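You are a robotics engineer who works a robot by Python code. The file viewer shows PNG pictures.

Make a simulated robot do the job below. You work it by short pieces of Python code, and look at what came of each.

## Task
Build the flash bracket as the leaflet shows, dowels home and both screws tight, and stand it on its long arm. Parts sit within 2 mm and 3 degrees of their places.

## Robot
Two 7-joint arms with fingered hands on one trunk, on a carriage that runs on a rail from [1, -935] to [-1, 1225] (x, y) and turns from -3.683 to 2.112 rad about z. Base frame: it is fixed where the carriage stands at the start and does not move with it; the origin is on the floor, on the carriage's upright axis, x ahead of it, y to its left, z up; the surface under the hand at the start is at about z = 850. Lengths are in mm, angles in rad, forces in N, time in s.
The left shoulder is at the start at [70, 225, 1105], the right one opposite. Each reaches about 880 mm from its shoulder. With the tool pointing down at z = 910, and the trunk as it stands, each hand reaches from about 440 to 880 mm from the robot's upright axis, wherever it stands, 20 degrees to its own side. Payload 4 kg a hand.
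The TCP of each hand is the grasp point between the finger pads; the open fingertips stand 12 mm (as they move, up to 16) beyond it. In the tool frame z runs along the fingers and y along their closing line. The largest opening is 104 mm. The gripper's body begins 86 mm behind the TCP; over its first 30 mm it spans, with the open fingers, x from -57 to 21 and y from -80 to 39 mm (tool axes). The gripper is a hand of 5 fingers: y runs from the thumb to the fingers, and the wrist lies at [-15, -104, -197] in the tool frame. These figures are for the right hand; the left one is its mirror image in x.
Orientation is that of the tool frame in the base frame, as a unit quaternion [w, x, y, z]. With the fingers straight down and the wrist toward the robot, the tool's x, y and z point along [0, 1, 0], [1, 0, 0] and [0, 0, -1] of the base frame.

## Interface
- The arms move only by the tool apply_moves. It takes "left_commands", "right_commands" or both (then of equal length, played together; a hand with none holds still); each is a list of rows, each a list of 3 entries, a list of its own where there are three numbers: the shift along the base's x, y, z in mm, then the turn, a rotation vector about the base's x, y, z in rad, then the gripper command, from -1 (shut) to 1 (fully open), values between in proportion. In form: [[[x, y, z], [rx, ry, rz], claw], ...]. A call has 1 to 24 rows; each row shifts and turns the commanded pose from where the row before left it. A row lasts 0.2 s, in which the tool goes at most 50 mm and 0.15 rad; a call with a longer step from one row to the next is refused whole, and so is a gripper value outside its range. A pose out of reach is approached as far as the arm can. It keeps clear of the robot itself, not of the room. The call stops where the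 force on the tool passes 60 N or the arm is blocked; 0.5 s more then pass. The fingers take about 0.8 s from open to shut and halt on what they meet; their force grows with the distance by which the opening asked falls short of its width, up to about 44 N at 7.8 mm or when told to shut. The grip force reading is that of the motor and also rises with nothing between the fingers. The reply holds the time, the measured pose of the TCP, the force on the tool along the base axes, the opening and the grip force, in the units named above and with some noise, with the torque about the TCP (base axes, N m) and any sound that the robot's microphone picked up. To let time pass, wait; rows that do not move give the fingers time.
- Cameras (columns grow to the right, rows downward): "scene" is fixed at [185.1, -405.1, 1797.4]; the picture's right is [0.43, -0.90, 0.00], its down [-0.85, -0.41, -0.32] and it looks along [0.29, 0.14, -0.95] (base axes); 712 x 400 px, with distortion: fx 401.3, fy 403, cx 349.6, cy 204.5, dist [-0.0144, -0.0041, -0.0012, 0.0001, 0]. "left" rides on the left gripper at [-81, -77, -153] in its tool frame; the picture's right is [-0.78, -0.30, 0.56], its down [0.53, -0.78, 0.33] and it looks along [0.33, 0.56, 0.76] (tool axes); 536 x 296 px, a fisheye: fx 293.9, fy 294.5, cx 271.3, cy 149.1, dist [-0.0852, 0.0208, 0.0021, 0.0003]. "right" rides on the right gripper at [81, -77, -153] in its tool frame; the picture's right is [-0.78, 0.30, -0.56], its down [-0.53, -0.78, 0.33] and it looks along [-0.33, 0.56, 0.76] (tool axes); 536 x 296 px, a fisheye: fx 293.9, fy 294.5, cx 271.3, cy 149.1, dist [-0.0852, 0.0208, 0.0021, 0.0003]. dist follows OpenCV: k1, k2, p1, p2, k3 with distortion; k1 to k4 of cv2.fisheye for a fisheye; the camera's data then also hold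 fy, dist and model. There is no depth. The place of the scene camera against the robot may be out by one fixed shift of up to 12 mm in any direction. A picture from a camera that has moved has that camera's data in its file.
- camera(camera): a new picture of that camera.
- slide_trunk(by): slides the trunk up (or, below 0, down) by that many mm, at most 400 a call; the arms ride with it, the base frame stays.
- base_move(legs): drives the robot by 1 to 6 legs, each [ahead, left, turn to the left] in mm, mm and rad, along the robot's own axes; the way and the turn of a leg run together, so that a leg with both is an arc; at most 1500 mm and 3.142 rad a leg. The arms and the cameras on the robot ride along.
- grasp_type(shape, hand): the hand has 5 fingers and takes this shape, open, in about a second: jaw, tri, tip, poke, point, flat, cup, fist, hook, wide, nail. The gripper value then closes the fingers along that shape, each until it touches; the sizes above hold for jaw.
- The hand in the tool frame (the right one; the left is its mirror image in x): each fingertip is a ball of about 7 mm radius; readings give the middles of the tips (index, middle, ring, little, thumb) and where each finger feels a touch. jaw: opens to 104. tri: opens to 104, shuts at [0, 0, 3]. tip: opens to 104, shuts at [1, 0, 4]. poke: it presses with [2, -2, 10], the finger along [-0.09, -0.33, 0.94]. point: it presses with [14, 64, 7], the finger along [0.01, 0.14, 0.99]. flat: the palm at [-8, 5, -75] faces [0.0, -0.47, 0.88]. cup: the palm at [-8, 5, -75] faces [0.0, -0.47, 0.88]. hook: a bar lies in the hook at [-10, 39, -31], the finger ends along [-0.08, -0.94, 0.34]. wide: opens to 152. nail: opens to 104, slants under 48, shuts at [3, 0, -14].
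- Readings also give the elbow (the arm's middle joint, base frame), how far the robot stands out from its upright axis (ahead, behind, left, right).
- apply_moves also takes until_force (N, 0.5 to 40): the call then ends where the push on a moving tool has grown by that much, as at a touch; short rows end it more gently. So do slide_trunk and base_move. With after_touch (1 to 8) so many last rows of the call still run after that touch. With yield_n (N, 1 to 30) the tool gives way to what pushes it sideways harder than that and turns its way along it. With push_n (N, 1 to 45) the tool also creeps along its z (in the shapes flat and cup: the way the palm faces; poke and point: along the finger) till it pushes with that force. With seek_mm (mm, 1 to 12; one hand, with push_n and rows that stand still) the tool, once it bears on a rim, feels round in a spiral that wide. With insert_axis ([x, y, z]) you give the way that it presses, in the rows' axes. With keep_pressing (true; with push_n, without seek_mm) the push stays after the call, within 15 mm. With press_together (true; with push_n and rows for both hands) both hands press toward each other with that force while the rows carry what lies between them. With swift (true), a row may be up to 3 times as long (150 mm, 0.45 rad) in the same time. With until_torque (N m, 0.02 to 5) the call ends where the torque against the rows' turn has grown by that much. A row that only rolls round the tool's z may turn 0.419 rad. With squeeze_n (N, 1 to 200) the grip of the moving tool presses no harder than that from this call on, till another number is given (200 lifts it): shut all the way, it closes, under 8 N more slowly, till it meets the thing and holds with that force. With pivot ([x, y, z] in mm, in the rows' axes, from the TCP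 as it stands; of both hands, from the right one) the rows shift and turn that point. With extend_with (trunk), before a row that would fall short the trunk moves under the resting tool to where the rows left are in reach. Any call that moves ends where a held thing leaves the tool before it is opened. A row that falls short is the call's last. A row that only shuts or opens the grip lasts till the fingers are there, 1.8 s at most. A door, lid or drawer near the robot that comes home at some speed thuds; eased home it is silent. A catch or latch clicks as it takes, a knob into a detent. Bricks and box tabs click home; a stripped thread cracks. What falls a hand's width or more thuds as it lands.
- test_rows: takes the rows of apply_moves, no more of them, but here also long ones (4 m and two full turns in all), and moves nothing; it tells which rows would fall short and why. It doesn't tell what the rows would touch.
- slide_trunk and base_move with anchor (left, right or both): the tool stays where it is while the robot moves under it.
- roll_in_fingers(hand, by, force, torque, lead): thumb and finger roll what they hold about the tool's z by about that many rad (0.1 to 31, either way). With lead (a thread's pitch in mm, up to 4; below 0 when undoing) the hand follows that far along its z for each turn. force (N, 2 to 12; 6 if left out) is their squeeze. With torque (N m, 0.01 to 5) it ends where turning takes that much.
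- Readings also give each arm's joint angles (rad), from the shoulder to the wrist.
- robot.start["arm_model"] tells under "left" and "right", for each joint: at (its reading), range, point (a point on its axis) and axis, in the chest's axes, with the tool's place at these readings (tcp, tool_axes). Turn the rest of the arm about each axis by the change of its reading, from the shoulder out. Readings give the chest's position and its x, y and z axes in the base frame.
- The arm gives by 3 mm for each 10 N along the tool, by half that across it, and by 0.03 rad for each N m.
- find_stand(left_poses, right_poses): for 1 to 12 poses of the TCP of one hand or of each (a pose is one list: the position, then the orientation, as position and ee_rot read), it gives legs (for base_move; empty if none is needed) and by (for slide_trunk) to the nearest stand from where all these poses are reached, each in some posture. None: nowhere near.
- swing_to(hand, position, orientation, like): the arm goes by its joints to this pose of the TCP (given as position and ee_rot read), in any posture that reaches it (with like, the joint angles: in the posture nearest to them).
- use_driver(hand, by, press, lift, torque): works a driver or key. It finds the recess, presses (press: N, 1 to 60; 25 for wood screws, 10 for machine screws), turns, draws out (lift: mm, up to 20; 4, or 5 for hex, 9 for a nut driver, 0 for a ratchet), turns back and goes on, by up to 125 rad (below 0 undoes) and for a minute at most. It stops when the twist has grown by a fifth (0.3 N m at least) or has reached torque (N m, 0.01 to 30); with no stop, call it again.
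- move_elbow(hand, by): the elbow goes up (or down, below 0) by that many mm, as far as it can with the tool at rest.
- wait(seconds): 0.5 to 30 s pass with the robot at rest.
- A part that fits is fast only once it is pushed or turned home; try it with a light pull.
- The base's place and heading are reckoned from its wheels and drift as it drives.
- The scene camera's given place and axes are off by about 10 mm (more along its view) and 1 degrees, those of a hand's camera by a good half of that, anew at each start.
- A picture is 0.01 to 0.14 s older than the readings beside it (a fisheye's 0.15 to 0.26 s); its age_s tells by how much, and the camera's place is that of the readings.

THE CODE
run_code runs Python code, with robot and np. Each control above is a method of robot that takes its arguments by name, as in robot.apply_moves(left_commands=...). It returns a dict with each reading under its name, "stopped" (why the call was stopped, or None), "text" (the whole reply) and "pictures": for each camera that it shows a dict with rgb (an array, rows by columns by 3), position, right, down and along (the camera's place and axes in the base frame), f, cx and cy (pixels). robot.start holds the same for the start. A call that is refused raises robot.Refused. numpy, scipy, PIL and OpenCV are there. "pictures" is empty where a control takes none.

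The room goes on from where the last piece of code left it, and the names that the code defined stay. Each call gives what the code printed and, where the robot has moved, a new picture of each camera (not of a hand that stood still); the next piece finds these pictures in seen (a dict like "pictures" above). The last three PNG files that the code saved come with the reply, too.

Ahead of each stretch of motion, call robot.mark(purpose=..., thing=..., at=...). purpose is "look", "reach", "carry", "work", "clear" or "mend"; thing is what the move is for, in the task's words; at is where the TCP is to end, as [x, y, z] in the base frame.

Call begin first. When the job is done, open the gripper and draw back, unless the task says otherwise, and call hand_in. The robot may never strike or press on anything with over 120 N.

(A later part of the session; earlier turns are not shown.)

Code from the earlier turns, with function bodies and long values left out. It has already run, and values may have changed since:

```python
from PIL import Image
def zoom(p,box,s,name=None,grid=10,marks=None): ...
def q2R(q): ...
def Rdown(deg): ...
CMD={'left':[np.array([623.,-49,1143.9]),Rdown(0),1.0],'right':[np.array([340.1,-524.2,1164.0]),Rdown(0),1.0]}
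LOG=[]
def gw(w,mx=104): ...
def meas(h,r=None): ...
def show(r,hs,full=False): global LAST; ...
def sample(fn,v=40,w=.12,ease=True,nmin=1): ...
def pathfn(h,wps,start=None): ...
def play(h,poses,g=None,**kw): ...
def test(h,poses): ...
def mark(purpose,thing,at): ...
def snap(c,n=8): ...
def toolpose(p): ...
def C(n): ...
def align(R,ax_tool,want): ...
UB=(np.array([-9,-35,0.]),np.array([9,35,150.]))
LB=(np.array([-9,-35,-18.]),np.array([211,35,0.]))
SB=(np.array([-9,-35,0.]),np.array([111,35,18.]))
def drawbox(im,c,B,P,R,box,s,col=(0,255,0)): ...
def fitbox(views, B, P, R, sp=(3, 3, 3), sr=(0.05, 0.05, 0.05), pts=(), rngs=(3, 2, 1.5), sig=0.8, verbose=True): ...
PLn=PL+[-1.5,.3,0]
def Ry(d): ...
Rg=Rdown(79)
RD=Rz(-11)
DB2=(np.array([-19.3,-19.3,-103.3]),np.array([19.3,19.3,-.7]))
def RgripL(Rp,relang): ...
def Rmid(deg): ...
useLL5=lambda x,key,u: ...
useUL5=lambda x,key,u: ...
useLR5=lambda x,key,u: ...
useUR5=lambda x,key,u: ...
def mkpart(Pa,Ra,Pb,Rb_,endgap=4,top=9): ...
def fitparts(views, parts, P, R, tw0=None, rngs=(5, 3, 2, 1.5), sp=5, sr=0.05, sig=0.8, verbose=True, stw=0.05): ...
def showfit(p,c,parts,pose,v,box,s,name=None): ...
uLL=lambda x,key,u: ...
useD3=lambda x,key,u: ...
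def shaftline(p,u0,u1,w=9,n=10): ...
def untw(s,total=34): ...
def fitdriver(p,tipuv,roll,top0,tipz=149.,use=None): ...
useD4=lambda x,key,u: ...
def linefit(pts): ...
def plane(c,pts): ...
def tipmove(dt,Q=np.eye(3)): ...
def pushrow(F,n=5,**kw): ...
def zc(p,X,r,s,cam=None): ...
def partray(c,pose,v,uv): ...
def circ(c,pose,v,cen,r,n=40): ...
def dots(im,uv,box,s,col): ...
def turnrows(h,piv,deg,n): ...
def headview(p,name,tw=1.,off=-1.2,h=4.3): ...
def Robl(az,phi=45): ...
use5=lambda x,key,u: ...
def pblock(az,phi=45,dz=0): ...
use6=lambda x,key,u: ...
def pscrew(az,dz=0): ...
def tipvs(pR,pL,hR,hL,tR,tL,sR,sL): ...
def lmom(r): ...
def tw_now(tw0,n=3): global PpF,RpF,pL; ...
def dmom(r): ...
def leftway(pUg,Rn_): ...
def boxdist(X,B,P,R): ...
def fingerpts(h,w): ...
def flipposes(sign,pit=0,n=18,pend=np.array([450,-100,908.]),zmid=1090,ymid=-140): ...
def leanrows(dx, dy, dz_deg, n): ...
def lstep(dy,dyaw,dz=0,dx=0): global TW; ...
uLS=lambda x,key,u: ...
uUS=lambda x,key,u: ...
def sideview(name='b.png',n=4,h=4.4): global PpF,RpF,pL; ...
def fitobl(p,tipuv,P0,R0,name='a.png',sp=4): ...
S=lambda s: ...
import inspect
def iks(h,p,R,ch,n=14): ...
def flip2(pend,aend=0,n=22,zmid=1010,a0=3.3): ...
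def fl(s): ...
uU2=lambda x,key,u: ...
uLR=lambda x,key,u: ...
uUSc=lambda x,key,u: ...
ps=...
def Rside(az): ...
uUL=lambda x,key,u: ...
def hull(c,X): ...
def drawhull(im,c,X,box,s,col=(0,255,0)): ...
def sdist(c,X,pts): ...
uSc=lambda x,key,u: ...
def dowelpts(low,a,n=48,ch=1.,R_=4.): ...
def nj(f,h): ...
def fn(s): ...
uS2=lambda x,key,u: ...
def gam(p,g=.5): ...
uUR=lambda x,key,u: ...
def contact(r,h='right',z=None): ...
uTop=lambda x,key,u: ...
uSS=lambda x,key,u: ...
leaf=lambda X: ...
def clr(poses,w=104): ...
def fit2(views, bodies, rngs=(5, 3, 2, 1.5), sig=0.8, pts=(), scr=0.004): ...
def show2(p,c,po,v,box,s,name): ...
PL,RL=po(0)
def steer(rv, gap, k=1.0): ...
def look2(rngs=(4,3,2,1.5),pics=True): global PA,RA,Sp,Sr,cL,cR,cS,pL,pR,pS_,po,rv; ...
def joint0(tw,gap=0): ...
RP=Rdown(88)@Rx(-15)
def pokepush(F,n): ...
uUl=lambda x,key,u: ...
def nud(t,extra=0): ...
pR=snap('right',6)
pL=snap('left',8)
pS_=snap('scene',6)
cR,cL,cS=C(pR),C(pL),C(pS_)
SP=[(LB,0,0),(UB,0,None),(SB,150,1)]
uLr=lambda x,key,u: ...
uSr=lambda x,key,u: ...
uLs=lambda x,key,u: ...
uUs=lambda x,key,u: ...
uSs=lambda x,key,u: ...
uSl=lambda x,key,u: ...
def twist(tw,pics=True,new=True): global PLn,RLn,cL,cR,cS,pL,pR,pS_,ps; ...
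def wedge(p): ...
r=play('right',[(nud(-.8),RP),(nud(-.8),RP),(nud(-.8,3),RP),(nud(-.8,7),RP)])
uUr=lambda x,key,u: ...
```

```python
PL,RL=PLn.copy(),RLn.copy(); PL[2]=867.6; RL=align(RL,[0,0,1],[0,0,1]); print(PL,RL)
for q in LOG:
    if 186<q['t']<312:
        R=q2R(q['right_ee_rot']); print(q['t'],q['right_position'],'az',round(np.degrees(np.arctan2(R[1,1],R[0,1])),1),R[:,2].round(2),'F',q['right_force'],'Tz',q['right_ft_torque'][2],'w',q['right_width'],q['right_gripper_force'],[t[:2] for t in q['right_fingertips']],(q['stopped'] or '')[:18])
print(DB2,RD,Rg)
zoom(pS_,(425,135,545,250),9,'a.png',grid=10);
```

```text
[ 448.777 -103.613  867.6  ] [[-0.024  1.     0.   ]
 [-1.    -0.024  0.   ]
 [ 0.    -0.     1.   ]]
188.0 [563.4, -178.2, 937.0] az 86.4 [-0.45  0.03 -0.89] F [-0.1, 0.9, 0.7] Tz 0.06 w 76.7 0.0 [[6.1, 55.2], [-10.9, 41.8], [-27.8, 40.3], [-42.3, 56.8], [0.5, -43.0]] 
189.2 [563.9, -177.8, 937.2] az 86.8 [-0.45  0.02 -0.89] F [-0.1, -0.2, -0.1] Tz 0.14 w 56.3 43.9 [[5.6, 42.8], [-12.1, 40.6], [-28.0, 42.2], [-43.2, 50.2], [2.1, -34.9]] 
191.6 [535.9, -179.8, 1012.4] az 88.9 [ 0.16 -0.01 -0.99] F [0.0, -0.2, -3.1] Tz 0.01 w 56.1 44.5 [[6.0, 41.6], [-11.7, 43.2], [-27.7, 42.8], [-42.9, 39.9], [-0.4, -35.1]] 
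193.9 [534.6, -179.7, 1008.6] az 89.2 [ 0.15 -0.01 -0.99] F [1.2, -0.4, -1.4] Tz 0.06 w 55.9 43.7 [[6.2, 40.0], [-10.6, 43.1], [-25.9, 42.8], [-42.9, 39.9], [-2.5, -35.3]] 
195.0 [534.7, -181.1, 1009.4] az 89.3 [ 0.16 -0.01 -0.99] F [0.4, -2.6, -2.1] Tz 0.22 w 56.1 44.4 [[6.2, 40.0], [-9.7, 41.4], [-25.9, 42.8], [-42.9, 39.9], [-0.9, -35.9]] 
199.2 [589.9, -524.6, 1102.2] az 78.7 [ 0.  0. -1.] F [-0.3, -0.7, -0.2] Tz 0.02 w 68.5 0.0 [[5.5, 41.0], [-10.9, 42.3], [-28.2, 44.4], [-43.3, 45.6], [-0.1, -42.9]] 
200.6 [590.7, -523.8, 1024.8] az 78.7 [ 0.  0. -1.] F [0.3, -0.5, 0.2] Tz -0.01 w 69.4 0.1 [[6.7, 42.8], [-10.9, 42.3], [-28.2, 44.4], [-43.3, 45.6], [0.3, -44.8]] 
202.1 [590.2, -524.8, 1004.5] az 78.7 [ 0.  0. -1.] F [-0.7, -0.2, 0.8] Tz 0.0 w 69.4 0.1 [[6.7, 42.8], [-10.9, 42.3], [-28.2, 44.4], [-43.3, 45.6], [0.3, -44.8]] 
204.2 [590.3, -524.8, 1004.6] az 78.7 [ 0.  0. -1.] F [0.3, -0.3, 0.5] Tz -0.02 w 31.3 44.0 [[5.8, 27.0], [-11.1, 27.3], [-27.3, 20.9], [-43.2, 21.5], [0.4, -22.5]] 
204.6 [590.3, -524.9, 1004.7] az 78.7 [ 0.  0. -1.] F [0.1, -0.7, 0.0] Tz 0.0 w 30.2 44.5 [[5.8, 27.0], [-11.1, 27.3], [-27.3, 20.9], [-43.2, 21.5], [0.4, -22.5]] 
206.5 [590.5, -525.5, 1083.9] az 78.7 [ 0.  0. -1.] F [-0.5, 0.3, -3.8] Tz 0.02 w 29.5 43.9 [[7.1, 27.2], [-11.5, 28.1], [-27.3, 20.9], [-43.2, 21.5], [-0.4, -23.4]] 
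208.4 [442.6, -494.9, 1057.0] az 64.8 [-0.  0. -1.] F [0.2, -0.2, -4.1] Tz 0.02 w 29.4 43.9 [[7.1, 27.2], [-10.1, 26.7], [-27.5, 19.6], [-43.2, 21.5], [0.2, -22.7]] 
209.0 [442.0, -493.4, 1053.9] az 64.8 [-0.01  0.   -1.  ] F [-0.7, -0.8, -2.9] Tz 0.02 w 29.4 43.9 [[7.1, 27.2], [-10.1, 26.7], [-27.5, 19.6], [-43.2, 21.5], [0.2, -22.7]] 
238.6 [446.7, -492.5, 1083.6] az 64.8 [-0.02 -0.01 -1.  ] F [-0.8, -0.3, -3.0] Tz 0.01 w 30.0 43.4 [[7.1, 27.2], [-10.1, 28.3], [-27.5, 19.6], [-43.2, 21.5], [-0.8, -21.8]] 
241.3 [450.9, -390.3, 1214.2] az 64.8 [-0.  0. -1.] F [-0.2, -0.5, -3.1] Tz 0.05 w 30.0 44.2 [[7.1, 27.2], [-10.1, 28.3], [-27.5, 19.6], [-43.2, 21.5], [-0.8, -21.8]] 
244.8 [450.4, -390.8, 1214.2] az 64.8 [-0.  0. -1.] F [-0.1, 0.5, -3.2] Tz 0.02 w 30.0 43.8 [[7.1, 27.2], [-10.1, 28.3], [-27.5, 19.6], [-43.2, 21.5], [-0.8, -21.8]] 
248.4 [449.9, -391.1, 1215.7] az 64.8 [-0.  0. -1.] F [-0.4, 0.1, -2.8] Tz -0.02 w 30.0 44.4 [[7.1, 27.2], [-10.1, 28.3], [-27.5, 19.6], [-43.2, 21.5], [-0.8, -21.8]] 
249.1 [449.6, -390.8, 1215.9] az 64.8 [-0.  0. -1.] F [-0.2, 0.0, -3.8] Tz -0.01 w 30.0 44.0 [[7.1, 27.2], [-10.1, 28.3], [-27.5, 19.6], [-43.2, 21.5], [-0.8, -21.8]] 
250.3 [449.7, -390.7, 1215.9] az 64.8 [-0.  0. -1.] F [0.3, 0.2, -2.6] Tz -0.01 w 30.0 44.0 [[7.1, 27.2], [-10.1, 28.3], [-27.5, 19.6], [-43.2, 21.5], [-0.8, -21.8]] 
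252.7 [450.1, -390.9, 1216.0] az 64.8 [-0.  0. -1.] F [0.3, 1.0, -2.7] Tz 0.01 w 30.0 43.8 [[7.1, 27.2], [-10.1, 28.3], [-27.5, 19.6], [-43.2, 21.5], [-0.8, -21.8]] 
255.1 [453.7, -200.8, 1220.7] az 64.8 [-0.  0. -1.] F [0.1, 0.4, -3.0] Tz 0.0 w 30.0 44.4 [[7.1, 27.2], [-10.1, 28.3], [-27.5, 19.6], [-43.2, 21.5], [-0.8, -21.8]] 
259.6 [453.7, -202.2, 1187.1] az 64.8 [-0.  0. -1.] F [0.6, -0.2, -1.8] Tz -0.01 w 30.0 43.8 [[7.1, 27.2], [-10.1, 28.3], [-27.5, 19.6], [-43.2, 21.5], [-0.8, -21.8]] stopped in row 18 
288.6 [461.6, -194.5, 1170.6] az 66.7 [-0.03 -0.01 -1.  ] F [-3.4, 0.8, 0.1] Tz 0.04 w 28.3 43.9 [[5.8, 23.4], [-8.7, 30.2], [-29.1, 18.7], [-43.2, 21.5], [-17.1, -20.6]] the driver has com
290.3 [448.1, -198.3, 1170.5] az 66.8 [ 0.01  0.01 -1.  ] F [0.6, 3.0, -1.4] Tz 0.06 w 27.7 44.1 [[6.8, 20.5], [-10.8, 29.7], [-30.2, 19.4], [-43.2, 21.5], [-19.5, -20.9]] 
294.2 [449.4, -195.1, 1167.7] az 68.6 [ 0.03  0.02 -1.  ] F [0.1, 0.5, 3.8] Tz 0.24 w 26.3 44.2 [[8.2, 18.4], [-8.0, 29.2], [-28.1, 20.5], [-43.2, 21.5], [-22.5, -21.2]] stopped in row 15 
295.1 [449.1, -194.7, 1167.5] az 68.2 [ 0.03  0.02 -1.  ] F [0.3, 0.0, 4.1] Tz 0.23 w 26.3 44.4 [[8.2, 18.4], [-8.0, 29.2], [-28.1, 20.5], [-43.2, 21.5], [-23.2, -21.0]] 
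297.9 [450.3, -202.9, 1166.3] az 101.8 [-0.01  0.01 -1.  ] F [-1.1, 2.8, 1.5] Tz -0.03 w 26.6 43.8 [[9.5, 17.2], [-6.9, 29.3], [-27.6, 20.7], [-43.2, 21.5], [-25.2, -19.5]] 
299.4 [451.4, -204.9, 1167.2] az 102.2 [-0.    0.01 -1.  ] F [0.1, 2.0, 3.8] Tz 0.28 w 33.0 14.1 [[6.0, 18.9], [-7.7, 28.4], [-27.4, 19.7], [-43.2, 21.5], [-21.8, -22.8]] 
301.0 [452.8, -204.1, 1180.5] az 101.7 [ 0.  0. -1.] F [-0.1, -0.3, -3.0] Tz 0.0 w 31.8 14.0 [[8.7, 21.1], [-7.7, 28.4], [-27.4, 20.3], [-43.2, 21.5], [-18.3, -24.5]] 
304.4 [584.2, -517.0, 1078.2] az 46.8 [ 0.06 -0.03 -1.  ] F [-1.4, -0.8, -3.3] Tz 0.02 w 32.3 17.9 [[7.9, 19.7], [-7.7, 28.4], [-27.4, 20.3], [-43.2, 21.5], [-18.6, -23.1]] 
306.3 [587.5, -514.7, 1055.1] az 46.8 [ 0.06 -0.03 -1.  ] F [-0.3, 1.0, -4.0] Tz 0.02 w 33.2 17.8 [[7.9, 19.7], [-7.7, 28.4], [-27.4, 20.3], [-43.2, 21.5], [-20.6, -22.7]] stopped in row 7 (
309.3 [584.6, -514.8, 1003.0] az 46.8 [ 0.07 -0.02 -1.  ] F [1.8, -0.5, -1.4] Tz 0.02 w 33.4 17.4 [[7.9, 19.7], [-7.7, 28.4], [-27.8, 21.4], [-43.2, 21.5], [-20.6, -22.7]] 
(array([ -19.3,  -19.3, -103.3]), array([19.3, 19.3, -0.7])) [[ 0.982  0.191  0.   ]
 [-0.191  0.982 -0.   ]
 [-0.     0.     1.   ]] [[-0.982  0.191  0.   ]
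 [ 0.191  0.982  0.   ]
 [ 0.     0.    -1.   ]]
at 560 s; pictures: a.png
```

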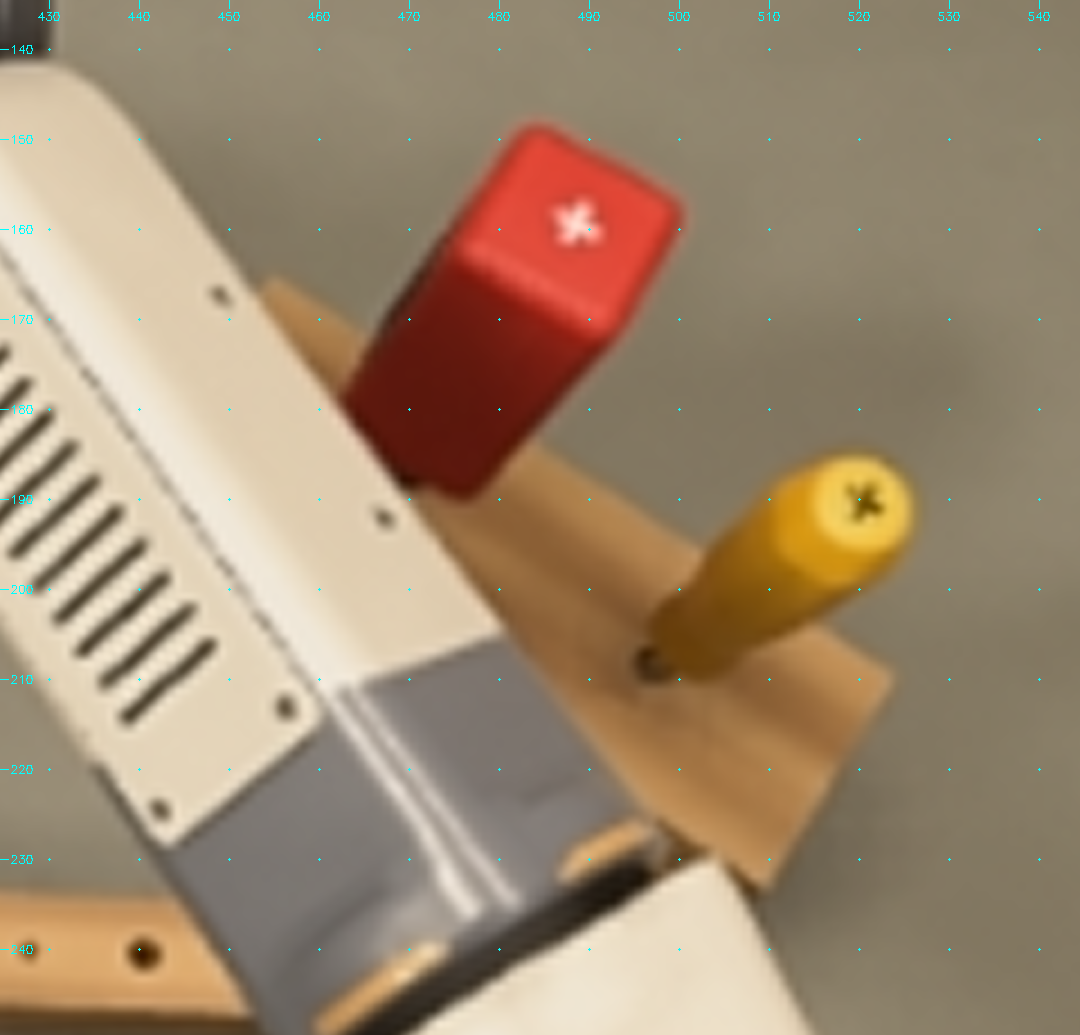

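```python
for q in LOG:
    if 311<q['t']<430:
        R=q2R(q['right_ee_rot']); print(q['t'],q['right_position'],'az',round(np.degrees(np.arctan2(R[1,1],R[0,1])),1),R[:,2].round(2),'F',q['right_force'],'Tz',q['right_ft_torque'][2],q['right_gripper_force'],[t[:2] for i,t in enumerate(q['right_fingertips']) if i!=3],(q['stopped'] or '')[:18],q.get('sound',''),q.get('right_still pressing with',''))
PDw,RDw=fitbox([(cS,pS_['rgb'],lambda x,key,u:u[1]<186)],DB2,np.array([592.,-523,1069]),RD,sp=(5,5,1),sr=(.03,.03,.2),pts=[(cS,(0,0,0),np.array([488.5,159.2]),.3),(cS,(0,0,-150.5),np.array([465.9,188.2]),.6)],rngs=(4,3,2,1.5))
print(PDw,RDw.round(3),np.degrees(np.arctan2(RDw[1,1],RDw[0,1])))
```

```text
-26.6]]   
364.2 [445.7, -195.8, 1190.0] az 59.8 [ 0.6  -0.38 -0.71] F [0.1, -0.3, -2.6] Tz -0.03 22.5 [[7.7, 23.8], [-10.9, 23.7], [-27.3, 23.4], [-1.1, -27.2]]   
365.3 [448.8, -193.2, 1186.1] az 59.8 [ 0.6  -0.38 -0.71] F [0.6, 0.0, 0.0] Tz 0.02 22.2 [[7.7, 23.8], [-10.9, 23.7], [-27.3, 23.4], [-1.1, -27.2]]   
366.1 [447.2, -192.9, 1184.9] az 59.7 [ 0.59 -0.39 -0.71] F [-1.5, -1.8, 2.7] Tz 0.03 43.5 [[0.3, 22.9], [-12.3, 23.5], [-27.5, 21.8], [-1.1, -27.2]]   
367.6 [447.5, -192.3, 1180.2] az 60.6 [ 0.61 -0.37 -0.7 ] F [-1.3, -0.3, 16.6] Tz 0.38 43.6 [[1.1, 22.6], [-12.3, 23.5], [-28.5, 22.4], [-5.4, -27.5]]   22
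369.3 [447.2, -187.7, 1174.2] az 61.2 [ 0.62 -0.35 -0.7 ] F [-0.7, 4.4, 27.5] Tz 0.7 44.8 [[5.8, 17.4], [-12.3, 20.9], [-28.5, 22.4], [-14.5, -30.8]]   38
371.3 [440.5, -195.6, 1175.4] az 98.8 [ 0.72  0.08 -0.69] F [-1.8, 1.5, 27.2] Tz -0.51 44.3 [[4.8, 21.5], [-12.3, 22.1], [-28.5, 22.4], [-10.7, -27.7]]   30
372.6 [438.5, -200.2, 1173.9] az 121.1 [ 0.63  0.35 -0.69] F [-1.4, 0.9, 26.4] Tz -0.33 44.2 [[4.5, 20.4], [-12.3, 22.1], [-28.5, 22.4], [-10.7, -27.7]]   30
373.9 [439.0, -203.4, 1173.8] az 143.2 [ 0.46  0.56 -0.69] F [-2.3, 0.6, 27.7] Tz -0.27 43.9 [[4.5, 20.4], [-12.3, 22.1], [-28.5, 22.4], [-11.4, -27.8]]   30
374.4 [438.6, -203.2, 1173.8] az 143.0 [ 0.46  0.56 -0.69] F [-1.7, -0.1, 26.2] Tz -0.28 43.9 [[4.5, 20.4], [-12.3, 22.1], [-28.5, 22.4], [-11.4, -27.8]]   30
375.7 [437.5, -202.5, 1173.0] az 135.6 [ 0.53  0.5  -0.69] F [-3.1, 1.8, 28.1] Tz 0.0 44.4 [[4.5, 20.4], [-12.3, 22.1], [-27.7, 24.4], [-11.4, -27.8]]   32
376.6 [436.3, -198.7, 1172.5] az 128.3 [ 0.58  0.43 -0.69] F [-3.6, 2.2, 28.4] Tz 0.32 44.1 [[5.4, 20.2], [-12.3, 22.1], [-27.7, 24.4], [-13.5, -28.1]]   32
377.6 [437.3, -198.5, 1172.7] az 120.2 [ 0.64  0.34 -0.69] F [-2.6, 1.9, 27.6] Tz 0.32 43.9 [[5.4, 20.2], [-12.3, 22.1], [-27.7, 24.4], [-13.5, -28.1]]   32
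378.3 [437.2, -198.4, 1172.7] az 120.3 [ 0.64  0.35 -0.68] F [-2.5, 1.8, 27.7] Tz 0.28 43.8 [[5.4, 20.2], [-12.3, 22.1], [-27.7, 24.4], [-13.5, -28.1]]   32
379.0 [437.3, -198.5, 1172.7] az 120.2 [ 0.64  0.35 -0.69] F [-2.7, 3.2, 27.6] Tz 0.3 43.6 [[5.4, 20.2], [-12.3, 22.1], [-27.7, 24.4], [-13.5, -28.1]]   32
379.9 [437.3, -201.2, 1174.5] az 129.5 [ 0.58  0.44 -0.69] F [-2.5, 1.0, 28.5] Tz -0.03 44.2 [[5.4, 20.2], [-12.3, 22.1], [-28.3, 23.4], [-13.5, -28.1]]   32
380.7 [437.3, -201.3, 1174.4] az 129.6 [ 0.58  0.44 -0.69] F [-2.4, 1.7, 28.2] Tz 0.0 43.9 [[5.4, 20.2], [-12.3, 22.1], [-28.3, 23.4], [-13.5, -28.1]]   32
381.7 [436.9, -198.3, 1172.5] az 119.3 [ 0.64  0.34 -0.69] F [-3.6, 2.5, 28.0] Tz 0.32 44.3 [[5.4, 20.2], [-12.3, 22.1], [-28.2, 23.3], [-13.7, -27.8]]   
382.2 [436.9, -198.2, 1172.5] az 119.3 [ 0.64  0.34 -0.69] F [-2.9, 1.9, 28.1] Tz 0.24 43.4 [[5.4, 20.2], [-12.3, 22.1], [-28.2, 23.3], [-13.7, -27.8]]   
382.7 [437.0, -198.4, 1172.5] az 119.3 [ 0.64  0.34 -0.69] F [-2.4, 2.3, 27.1] Tz 0.25 43.9 [[5.4, 20.2], [-12.3, 22.1], [-28.2, 23.3], [-13.7, -27.8]]   
383.9 [439.4, -193.0, 1172.4] az 96.9 [ 0.72  0.07 -0.69] F [-2.0, 3.7, 29.2] Tz 0.48 43.4 [[4.8, 19.7], [-11.4, 22.4], [-27.7, 22.2], [-14.5, -28.5]]   
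385.5 [438.0, -201.3, 1172.1] az 131.0 [ 0.57  0.45 -0.69] F [-1.3, 0.4, 25.8] Tz -0.27 44.1 [[3.0, 19.6], [-12.0, 22.3], [-27.7, 22.2], [-12.7, -29.2]]   
387.4 [448.5, -211.3, 1174.7] az 123.5 [ 0.58  0.42 -0.7 ] F [-1.1, 1.0, 27.8] Tz 0.0 43.6 [[3.0, 19.6], [-12.0, 22.3], [-27.7, 22.2], [-12.7, -29.2]]   
388.6 [458.6, -212.7, 1174.5] az 123.5 [ 0.53  0.43 -0.73] F [1.1, -0.2, 29.3] Tz 0.03 44.1 [[3.0, 19.6], [-12.0, 22.3], [-27.7, 22.2], [-12.7, -29.2]]   
389.9 [458.8, -213.0, 1174.5] az 123.5 [ 0.53  0.43 -0.73] F [1.1, 1.0, 29.0] Tz -0.05 44.0 [[3.0, 19.6], [-12.0, 22.3], [-27.7, 22.2], [-12.7, -29.2]]   
390.8 [458.8, -212.5, 1174.4] az 123.5 [ 0.53  0.43 -0.73] F [0.6, 0.1, 29.5] Tz 0.02 43.7 [[3.0, 19.6], [-12.0, 22.3], [-27.7, 22.2], [-12.7, -29.2]]   
391.7 [458.7, -212.3, 1174.4] az 123.6 [ 0.53  0.43 -0.73] F [0.4, -0.4, 27.9] Tz 0.0 43.7 [[3.0, 19.6], [-12.0, 22.3], [-27.7, 22.2], [-12.7, -29.2]]   
394.4 [458.7, -212.4, 1174.5] az 123.6 [ 0.53  0.43 -0.73] F [0.8, 0.9, 28.5] Tz -0.01 43.8 [[3.0, 19.6], [-12.0, 22.3], [-27.7, 22.2], [-12.7, -29.2]]   
395.6 [458.8, -212.2, 1174.4] az 123.6 [ 0.53  0.43 -0.73] F [1.1, -0.1, 28.4] Tz 0.02 43.7 [[3.0, 19.6], [-12.0, 22.3], [-27.7, 22.2], [-12.7, -29.2]]   
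396.2 [458.8, -212.2, 1174.4] az 123.6 [ 0.53  0.43 -0.73] F [0.8, -0.3, 27.7] Tz -0.02 44.1 [[3.0, 19.6], [-12.0, 22.3], [-27.7, 22.2], [-12.7, -29.2]]   
396.6 [458.8, -212.2, 1174.4] az 123.6 [ 0.53  0.43 -0.73] F [1.4, 0.2, 28.2] Tz 0.0 43.9 [[3.0, 19.6], [-12.0, 22.3], [-27.7, 22.2], [-12.7, -29.2]]   
397.4 [459.1, -212.7, 1173.2] az 123.6 [ 0.53  0.43 -0.73] F [0.6, 0.1, 28.2] Tz -0.01 43.9 [[3.0, 19.6], [-12.0, 22.3], [-27.7, 22.2], [-12.7, -29.2]]   
398.2 [459.0, -212.7, 1173.2] az 123.6 [ 0.53  0.43 -0.73] F [1.0, 0.5, 29.0] Tz 0.01 44.3 [[3.0, 19.6], [-12.0, 22.3], [-27.7, 22.2], [-12.7, -29.2]]   
399.0 [459.1, -212.7, 1173.1] az 123.6 [ 0.53  0.43 -0.73] F [0.6, -0.5, 28.7] Tz -0.01 43.6 [[3.0, 19.6], [-12.0, 22.3], [-27.7, 22.2], [-12.7, -29.2]]   
399.6 [459.1, -212.7, 1173.2] az 123.6 [ 0.53  0.43 -0.73] F [1.4, -0.1, 28.5] Tz -0.03 43.9 [[3.0, 19.6], [-12.0, 22.3], [-27.7, 22.2], [-12.7, -29.2]]   
400.3 [459.0, -212.8, 1173.2] az 123.6 [ 0.53  0.43 -0.73] F [0.6, 0.0, 28.5] Tz 0.0 43.5 [[3.0, 19.6], [-12.0, 22.3], [-27.7, 22.2], [-12.7, -29.2]]   
400.7 [459.0, -212.7, 1173.2] az 123.6 [ 0.53  0.43 -0.73] F [0.4, -0.6, 28.1] Tz 0.01 43.4 [[3.0, 19.6], [-12.0, 22.3], [-27.7, 22.2], [-12.7, -29.2]]   
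403.8 [459.1, -212.8, 1173.0] az 123.6 [ 0.53  0.43 -0.73] F [1.7, 0.3, 28.2] Tz -0.01 43.9 [[3.0, 19.6], [-12.0, 22.3], [-27.7, 22.2], [-12.7, -29.2]]   
406.7 [459.3, -213.0, 1172.8] az 123.6 [ 0.53  0.43 -0.73] F [0.9, -0.8, 28.6] Tz 0.0 44.2 [[3.0, 19.6], [-12.0, 22.3], [-27.7, 22.2], [-12.7, -29.2]]   
408.1 [459.2, -212.9, 1172.8] az 123.6 [ 0.53  0.43 -0.73] F [2.1, -0.1, 28.0] Tz -0.02 44.6 [[3.0, 19.6], [-12.0, 22.3], [-27.7, 22.2], [-12.7, -29.2]]   
409.5 [459.5, -212.8, 1172.7] az 123.6 [ 0.53  0.43 -0.73] F [1.6, -0.2, 28.2] Tz -0.03 44.0 [[3.0, 19.6], [-12.0, 22.3], [-27.7, 22.2], [-12.7, -29.2]]   
410.3 [459.5, -212.9, 1172.7] az 123.6 [ 0.53  0.43 -0.73] F [1.0, -0.2, 28.0] Tz -0.01 44.5 [[3.0, 19.6], [-12.0, 22.3], [-27.7, 22.2], [-12.7, -29.2]]   
411.1 [459.5, -212.9, 1172.7] az 123.6 [ 0.53  0.43 -0.73] F [1.9, 0.1, 27.8] Tz 0.0 44.1 [[3.0, 19.6], [-12.0, 22.3], [-27.7, 22.2], [-12.7, -29.2]]   
411.6 [459.2, -212.8, 1172.7] az 123.6 [ 0.53  0.43 -0.73] F [2.0, -0.2, 27.1] Tz 0.0 44.5 [[3.0, 19.6], [-12.0, 22.3], [-27.7, 22.2], [-12.7, -29.2]]   
413.8 [450.3, -209.1, 1174.9] az 123.4 [ 0.57  0.39 -0.72] F [1.5, -0.7, 1.0] Tz -0.02 44.0 [[3.7, 21.0], [-12.0, 22.3], [-27.6, 22.4], [-10.9, -28.9]]   2
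415.2 [447.0, -209.4, 1173.7] az 123.6 [ 0.57  0.4  -0.71] F [0.1, 0.7, 7.6] Tz 0.17 44.1 [[2.5, 19.9], [-12.0, 22.3], [-28.6, 22.9], [-12.5, -28.7]]   12
417.1 [446.0, -207.7, 1172.8] az 124.0 [ 0.57  0.41 -0.71] F [-1.1, 1.5, 15.1] Tz 0.41 44.5 [[1.6, 18.7], [-12.5, 20.6], [-28.6, 22.9], [-14.3, -29.0]]   21
418.4 [445.2, -206.4, 1170.5] az 124.4 [ 0.57  0.42 -0.7 ] F [-2.6, 2.7, 23.6] Tz 0.56 43.7 [[12.0, 15.6], [-11.0, 19.4], [-25.7, 23.0], [-17.3, -30.4]]   28
422.2 [442.8, -206.2, 1163.2] az 124.6 [ 0.57  0.43 -0.7 ] F [-3.8, 3.3, 34.1] Tz 0.73 43.8 [[11.7, 14.6], [-10.9, 21.2], [-27.0, 23.9], [-18.3, -29.7]]   38
423.5 [446.3, -208.7, 1164.5] az 141.9 [ 0.43  0.58 -0.7 ] F [-2.9, 1.7, 33.2] Tz -0.26 44.2 [[10.5, 16.1], [-11.6, 21.2], [-28.2, 22.3], [-18.3, -29.7]]   
426.5 [450.3, -210.1, 1190.1] az 142.3 [ 0.41  0.56 -0.72] F [-0.2, 0.2, -2.4] Tz 0.02 22.1 [[7.2, 20.7], [-11.1, 23.1], [-26.8, 23.9], [-15.5, -29.6]]   
fit d [ 6.85 -0.1   0.44] deg [0.84 1.95 7.07] sd [0.69 0.32 0.99 0.28 0.5  0.67] [(174, 0.13)]
[ 598.849 -523.099 1069.444] [[ 0.997  0.069  0.035]
 [-0.068  0.998 -0.013]
 [-0.036  0.01   0.999]] 86.05584782943399
at 560 s; pictures: none, as the robot has not moved
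```

```python
for q in LOG:
    if 311<q['t']<347:
        R=q2R(q['right_ee_rot']); print(q['t'],q['right_position'],'az',round(np.degrees(np.arctan2(R[1,1],R[0,1])),1),R[:,2].round(2),'F',q['right_force'],'T',q['right_ft_torque'],q['right_gripper_force'],[t[:2] for i,t in enumerate(q['right_fingertips']) if i!=3],(q['stopped'] or '')[:18],q.get('right_still pressing with',''))
for q in LOG:
    if q['t'] in(238.6,288.6,422.2): print(q['t'],[l for l in q['text'].split('\n') if not l.startswith(('left_','right_','chest','trunk','robot','stands','t:'))])
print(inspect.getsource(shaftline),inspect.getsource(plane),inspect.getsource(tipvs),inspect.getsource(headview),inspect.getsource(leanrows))
```

```text
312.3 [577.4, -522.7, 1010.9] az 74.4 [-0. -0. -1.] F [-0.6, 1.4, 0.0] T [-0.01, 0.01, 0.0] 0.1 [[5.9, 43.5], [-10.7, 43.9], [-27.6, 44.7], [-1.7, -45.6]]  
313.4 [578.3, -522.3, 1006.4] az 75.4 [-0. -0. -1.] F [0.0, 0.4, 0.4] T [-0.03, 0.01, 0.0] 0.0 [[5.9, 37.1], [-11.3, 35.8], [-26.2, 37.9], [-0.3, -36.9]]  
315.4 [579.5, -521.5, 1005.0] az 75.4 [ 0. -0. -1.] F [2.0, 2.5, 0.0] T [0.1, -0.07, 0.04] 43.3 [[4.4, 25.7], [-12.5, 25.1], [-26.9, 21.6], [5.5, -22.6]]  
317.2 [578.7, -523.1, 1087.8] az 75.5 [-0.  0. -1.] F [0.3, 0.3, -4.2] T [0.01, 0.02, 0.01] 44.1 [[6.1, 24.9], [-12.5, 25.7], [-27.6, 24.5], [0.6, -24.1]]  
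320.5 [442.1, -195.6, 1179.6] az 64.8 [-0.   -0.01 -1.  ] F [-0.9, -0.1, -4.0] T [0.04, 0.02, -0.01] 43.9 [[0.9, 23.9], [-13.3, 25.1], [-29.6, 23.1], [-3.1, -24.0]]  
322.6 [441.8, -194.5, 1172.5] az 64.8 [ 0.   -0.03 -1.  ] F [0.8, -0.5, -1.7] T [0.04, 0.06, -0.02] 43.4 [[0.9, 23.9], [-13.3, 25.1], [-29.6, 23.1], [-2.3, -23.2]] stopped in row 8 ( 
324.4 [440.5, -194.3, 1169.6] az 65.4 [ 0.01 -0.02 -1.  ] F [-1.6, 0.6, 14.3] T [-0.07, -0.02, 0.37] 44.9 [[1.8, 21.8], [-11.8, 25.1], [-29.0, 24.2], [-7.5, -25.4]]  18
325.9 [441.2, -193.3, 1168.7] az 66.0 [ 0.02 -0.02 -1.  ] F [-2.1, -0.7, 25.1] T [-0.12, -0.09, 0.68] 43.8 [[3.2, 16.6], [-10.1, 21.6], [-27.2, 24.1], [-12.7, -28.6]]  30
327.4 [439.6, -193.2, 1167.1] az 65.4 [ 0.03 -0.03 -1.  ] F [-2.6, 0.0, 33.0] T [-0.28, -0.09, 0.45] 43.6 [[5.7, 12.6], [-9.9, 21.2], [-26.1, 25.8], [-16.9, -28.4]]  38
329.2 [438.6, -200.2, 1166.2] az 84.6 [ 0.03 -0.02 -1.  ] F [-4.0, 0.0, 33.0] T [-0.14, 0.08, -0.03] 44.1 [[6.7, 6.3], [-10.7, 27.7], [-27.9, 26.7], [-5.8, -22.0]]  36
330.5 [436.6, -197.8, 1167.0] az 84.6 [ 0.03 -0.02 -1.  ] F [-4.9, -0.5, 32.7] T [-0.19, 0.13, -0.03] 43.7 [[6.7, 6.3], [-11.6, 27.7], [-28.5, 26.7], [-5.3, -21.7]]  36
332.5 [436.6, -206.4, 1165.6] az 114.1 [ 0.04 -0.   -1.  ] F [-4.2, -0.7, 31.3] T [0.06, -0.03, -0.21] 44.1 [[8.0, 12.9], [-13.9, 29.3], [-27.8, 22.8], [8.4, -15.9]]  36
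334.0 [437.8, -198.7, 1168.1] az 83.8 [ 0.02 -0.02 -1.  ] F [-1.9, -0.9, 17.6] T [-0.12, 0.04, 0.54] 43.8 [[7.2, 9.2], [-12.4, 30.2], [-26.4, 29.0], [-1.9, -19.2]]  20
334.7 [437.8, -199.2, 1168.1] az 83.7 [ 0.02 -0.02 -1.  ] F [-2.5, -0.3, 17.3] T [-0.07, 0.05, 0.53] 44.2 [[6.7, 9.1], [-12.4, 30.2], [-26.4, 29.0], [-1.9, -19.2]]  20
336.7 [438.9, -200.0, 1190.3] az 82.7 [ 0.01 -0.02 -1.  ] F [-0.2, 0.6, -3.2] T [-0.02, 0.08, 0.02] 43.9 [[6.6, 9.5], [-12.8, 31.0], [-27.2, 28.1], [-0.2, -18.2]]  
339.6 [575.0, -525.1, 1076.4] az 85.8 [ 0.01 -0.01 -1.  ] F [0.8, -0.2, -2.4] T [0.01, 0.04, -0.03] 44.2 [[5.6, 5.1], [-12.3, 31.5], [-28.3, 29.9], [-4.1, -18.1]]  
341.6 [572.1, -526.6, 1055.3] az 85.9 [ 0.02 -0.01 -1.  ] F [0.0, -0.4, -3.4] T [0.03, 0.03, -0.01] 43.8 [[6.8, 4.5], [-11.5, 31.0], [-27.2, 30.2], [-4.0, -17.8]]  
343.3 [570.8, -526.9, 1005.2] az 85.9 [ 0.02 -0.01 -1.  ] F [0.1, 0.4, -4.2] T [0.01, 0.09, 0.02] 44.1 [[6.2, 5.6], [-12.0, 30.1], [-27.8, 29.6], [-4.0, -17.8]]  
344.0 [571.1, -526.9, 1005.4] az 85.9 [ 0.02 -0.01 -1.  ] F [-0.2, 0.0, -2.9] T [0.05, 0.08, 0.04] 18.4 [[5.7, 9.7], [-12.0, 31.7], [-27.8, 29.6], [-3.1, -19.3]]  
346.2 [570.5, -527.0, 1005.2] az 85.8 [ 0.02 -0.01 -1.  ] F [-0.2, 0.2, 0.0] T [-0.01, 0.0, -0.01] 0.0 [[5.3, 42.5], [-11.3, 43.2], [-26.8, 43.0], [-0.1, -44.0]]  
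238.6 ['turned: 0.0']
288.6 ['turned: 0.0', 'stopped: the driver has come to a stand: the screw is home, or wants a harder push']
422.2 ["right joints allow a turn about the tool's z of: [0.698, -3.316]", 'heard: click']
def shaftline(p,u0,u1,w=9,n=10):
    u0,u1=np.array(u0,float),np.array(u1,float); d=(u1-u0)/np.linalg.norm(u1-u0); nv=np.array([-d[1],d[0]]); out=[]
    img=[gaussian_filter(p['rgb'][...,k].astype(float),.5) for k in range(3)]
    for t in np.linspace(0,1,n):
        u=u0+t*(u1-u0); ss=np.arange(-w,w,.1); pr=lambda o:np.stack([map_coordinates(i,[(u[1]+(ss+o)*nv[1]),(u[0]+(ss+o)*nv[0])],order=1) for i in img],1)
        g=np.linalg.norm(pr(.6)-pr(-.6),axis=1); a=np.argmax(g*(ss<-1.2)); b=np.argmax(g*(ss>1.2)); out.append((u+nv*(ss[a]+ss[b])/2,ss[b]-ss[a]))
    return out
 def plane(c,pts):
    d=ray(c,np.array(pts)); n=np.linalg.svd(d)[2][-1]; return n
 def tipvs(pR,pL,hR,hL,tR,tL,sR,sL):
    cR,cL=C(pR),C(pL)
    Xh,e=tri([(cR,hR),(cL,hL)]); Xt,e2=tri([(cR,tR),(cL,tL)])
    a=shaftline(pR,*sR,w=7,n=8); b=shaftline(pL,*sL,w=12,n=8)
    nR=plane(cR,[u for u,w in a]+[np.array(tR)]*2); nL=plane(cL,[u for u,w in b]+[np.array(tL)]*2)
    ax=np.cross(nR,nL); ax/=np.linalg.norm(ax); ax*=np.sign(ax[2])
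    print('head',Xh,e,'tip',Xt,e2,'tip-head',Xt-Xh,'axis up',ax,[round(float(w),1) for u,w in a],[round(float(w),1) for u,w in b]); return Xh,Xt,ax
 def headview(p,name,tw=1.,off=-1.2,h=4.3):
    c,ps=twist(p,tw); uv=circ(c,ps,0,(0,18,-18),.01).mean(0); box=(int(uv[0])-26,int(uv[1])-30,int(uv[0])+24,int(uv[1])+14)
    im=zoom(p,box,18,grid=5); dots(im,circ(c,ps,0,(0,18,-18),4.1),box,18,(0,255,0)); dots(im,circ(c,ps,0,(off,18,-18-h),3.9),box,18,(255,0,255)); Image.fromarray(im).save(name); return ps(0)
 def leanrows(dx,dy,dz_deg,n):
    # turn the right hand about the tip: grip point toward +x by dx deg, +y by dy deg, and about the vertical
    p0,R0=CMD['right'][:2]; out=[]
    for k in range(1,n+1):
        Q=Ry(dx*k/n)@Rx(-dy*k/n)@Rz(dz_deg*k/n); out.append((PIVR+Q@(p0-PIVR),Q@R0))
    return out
at 560 s; pictures: none, as the robot has not moved
```

```python
RG=Rdown(85); cen=PDw+RDw@[0,0,-68]
pG=cen-RG@np.array([-10,1.5,0])+[2.3,1.3,0]; pG[2]=1003.5; print(pG)
p0,R0=CMD['right'][:2]
poses=sample(pathfn('right',[(p0+[18,-25,14],R0),(np.array([570,-420,1100.]),RG),(pG+[0,0,98],RG)]),v=36,w=.1)
test('right',poses)
mark('reach','electric driver',pG)
r=play('right',poses)
r=robot.grasp_type(shape='jaw',hand='right'); CMD['right'][2]=1.0; show(r,['right'])
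pR=snap('right',6); cR=C(pR); box=(150,130,360,296); im=zoom(pR,box,5); drawbox(im,cR,DB2,PDw,RDw,box,5); Image.fromarray(im).save('a.png')
```

```text
[ 588.692 -521.568 1003.5  ]
every row is in reach
right fingertips at the last pose, as now bent (base frame): [[585.0, -522.0, 1097.0], [595.0, -528.0, 1147.0], [611.0, -533.0, 1155.0], [623.0, -536.0, 1162.0], [580.0, -526.0, 1141.0]]
t 562.3 stopped: None ["right joints allow a turn about the tool's z of: [4.363, -0.698]"]
  right [ 585.7 -524.5 1100.5] d [-3.  -2.9 -1. ] drot [ 0.    0.11 -0.5 ] F [0.2, -0.7, -0.4] T [0.02, -0.07, -0.02] w 0.0 gf 0.0
    q [1.592, 0.991, -1.464, 1.091, 2.155, -1.548, -1.349] elb [273.1, -637.7, 1261.3] {'right_fingertips': [[1.4, 1.4, 3.0], [-8.8, -3.4, -46.9], [-24.0, -6.5, -55.2], [-37.4, -9.2, -62.6], [5.5, -2.9, -40.6]]}
t 563.2 stopped: None []
  right [ 585.6 -524.5 1100.4] d [-3.1 -2.9 -1.1] drot [-0.23  0.01 -0.5 ] F [0.3, 0.1, 0.3] T [0.0, 0.0, 0.0] w 94.6 gf 0.1
    q [1.592, 0.991, -1.464, 1.093, 2.152, -1.546, -1.347] elb [274.6, -639.8, 1260.3] {'right_fingertips': [[4.7, 53.4, 4.5], [-10.4, 55.2, 3.6], [-27.0, 50.9, 1.8], [-44.2, 46.5, -13.5], [0.3, -57.2, 1.7]]}
at 563 s; pictures: scene, right, a.png
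```

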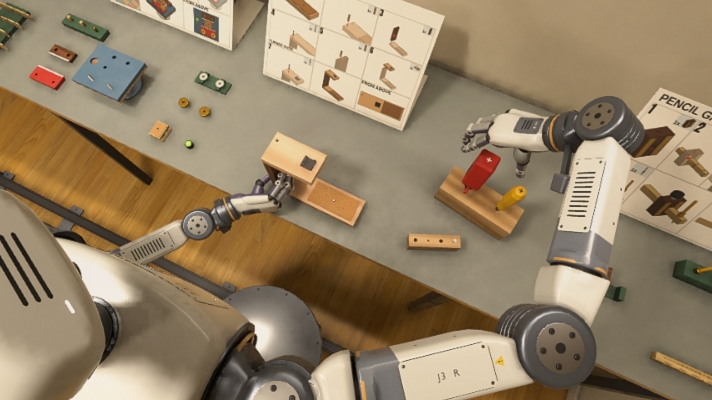

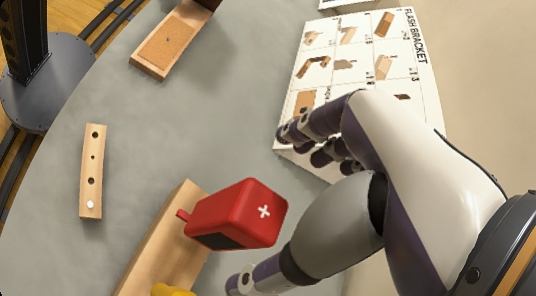

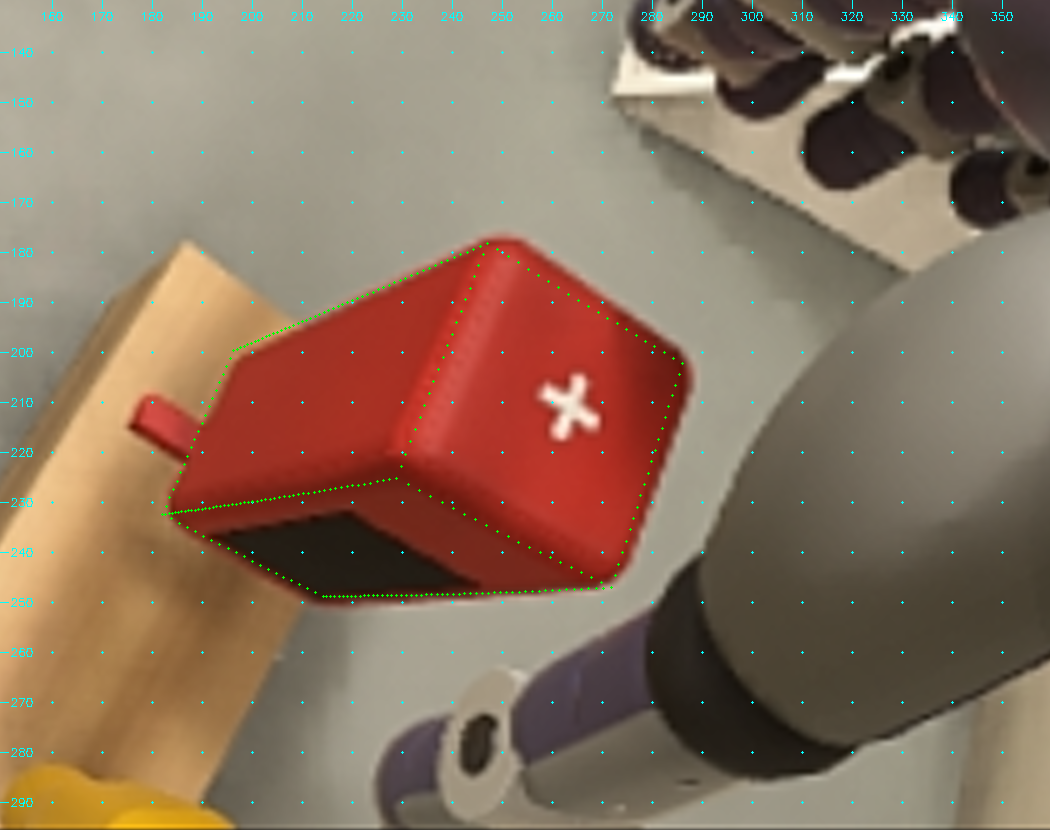

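```python
pS_=snap('scene',6); cS=C(pS_)
PDw,RDw=fitbox([(cR,pR['rgb'],lambda x,key,u:key[0]==2 or x[2]<-100),(cS,pS_['rgb'],lambda x,key,u:key[0]==2)],DB2,PDw+[0,0,2],RDw,sp=(4,4,2),sr=(.03,.03,.1),pts=[(cR,(0,0,0),np.array([263.6,210.8]),.3),(cS,(0,0,0),np.array([488.5,159.2]),.7),(cS,(0,0,-153),np.array([465.9,188.2]),.7)],rngs=(4,3,2,1.5))
Pt,Rt=toolpose(pR); print(PDw,RDw.round(3),np.degrees(np.arctan2(RDw[1,1],RDw[0,1])),'top in tool',(PDw-Pt)@Rt,Pt)
box=(150,130,360,296); im=zoom(pR,box,5); drawbox(im,cR,DB2,PDw,RDw,box,5); Image.fromarray(im).save('a.png')
```

```text
fit d [0.26 1.05 1.95] deg [-1.74  0.37 -3.52] sd [0.29 0.23 0.57 0.17 0.2  0.3 ] [(161, 0.26), (108, 0.56)]
[ 599.107 -522.053 1073.389] [[ 0.991  0.13   0.041]
 [-0.131  0.991  0.015]
 [-0.039 -0.021  0.999]] 82.53246997480012 top in tool [-11.092   3.433  26.572] [ 587.724 -524.369 1099.958]
at 563 s; pictures: a.png
```

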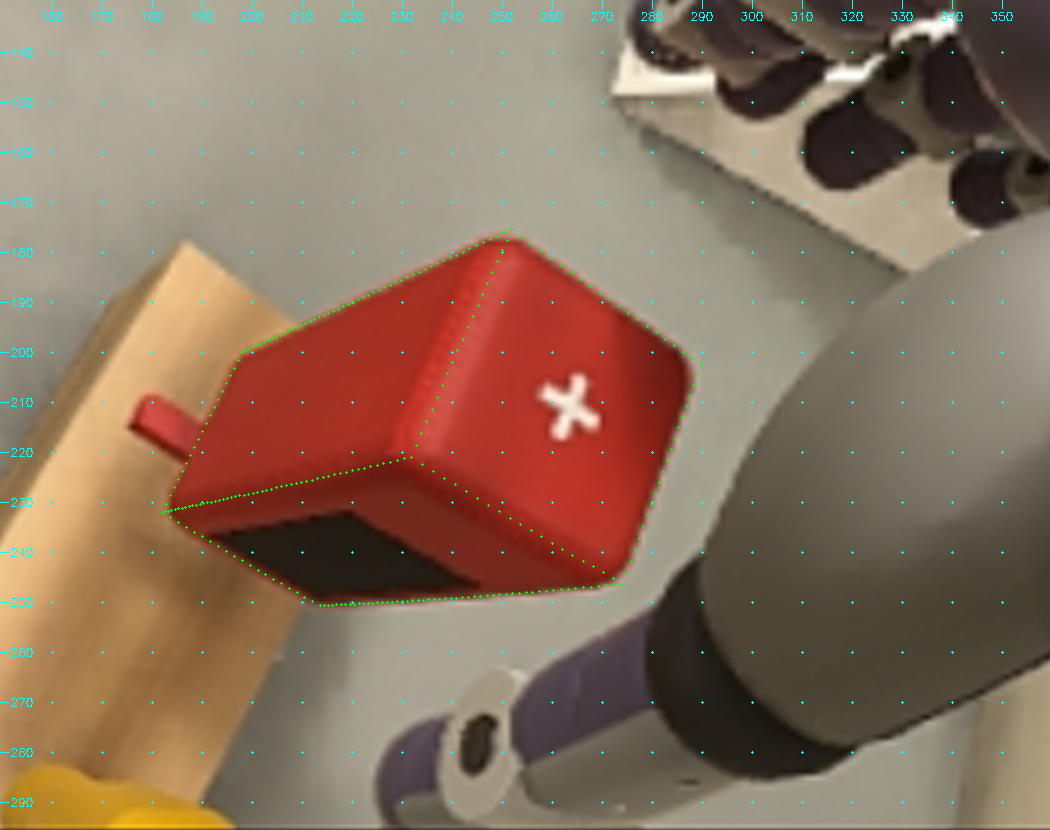

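```python
p0,R0=CMD['right'][:2]
Rw=align(Rdown(83),[0,0,1],-RDw[:,2]); Q=Rw@Rt.T; R1=Q@R0
pw=PDw-Rw@np.array([-10,1.5,-67.5]); p1=p0+(pw-Pt); print(p1)
poses=sample(pathfn('right',[(p1-R1[:,2]*60,R1),(p1-R1[:,2]*6,R1)]),v=16)
n=len(poses); r=play('right',poses,g=list(np.interp(np.arange(n),[0,n-3],[gw(84),gw(64)])))
r=play('right',[(p1-R1[:,2]*d,R1) for d in(4,2,0)],until_force=3)
if r['stopped']: CMD['right'][0][2]=meas('right')[0][2]
p1=CMD['right'][0].copy()
r=play('right',[(p1,R1)]*4,g=[gw(52),gw(42),gw(30),-1],squeeze_n=200)
pR=snap('right',6); zoom(pR,(150,90,400,296),4.5,'a.png',grid=10);
```

```text
[ 587.188 -520.557 1007.918]
t 565.4 stopped: None ["right joints allow a turn about the tool's z of: [4.363, -1.396]"]
  right [ 585.  -523.9 1012. ] d [-2.4 -3.4 -1.9] drot [ 0.1  -0.07 -0.46] F [0.7, -0.4, 0.4] T [0.0, 0.01, -0.03] w 64.4 gf 0.1
    q [1.443, 0.976, -1.496, 1.07, 2.15, -1.428, -1.41] elb [277.5, -637.9, 1230.9] {'right_fingertips': [[6.0, 37.9, 4.6], [-11.8, 39.2, 3.4], [-27.0, 40.0, 0.4], [-42.3, 41.1, -12.1], [-0.4, -40.0, 3.3]]}
t 566.5 stopped: None ["right joints allow a turn about the tool's z of: [4.363, -1.396]"]
  right [ 584.8 -522.4 1006.8] d [-2.4 -1.8 -1.1] drot [ 0.1  -0.18 -0.23] F [0.5, 0.2, -0.4] T [-0.01, -0.01, 0.0] w 64.4 gf 0.0
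    q [1.431, 0.974, -1.494, 1.068, 2.15, -1.419, -1.417] elb [277.2, -634.6, 1229.5] {'right_fingertips': [[6.0, 37.9, 4.6], [-11.8, 39.2, 3.4], [-27.0, 40.0, 0.4], [-42.3, 41.1, -12.1], [-0.4, -40.0, 3.3]]}
t 568.4 stopped: None ["right joints allow a turn about the tool's z of: [4.363, -1.396]"]
  right [ 585.  -522.3 1006.8] d [-2.2 -1.7 -1.1] drot [ 0.11  0.05 -0.34] F [0.8, 0.3, -0.5] T [-0.02, -0.08, -0.03] w 30.6 gf 43.9
    q [1.431, 0.974, -1.494, 1.068, 2.15, -1.419, -1.417] elb [277.2, -634.6, 1229.5] {'right_mean force': [0.06, -0.03, 0.01], 'right_fingertips': [[6.0, 27.6, 4.0], [-10.6, 27.3, 3.5], [-28.1, 25.0, 0.0], [-43.1, 22.7, -11.9], [4.4, -21.8, 4.0]], 'right_touch': [[7.1, 24.8, 4.0], [-11.5, 21.6, 2.7], [-27.2, 19.3, -0.1], None, [2.9, -17.8, 2.6]]}
at 568 s; pictures: scene, right, a.png
```

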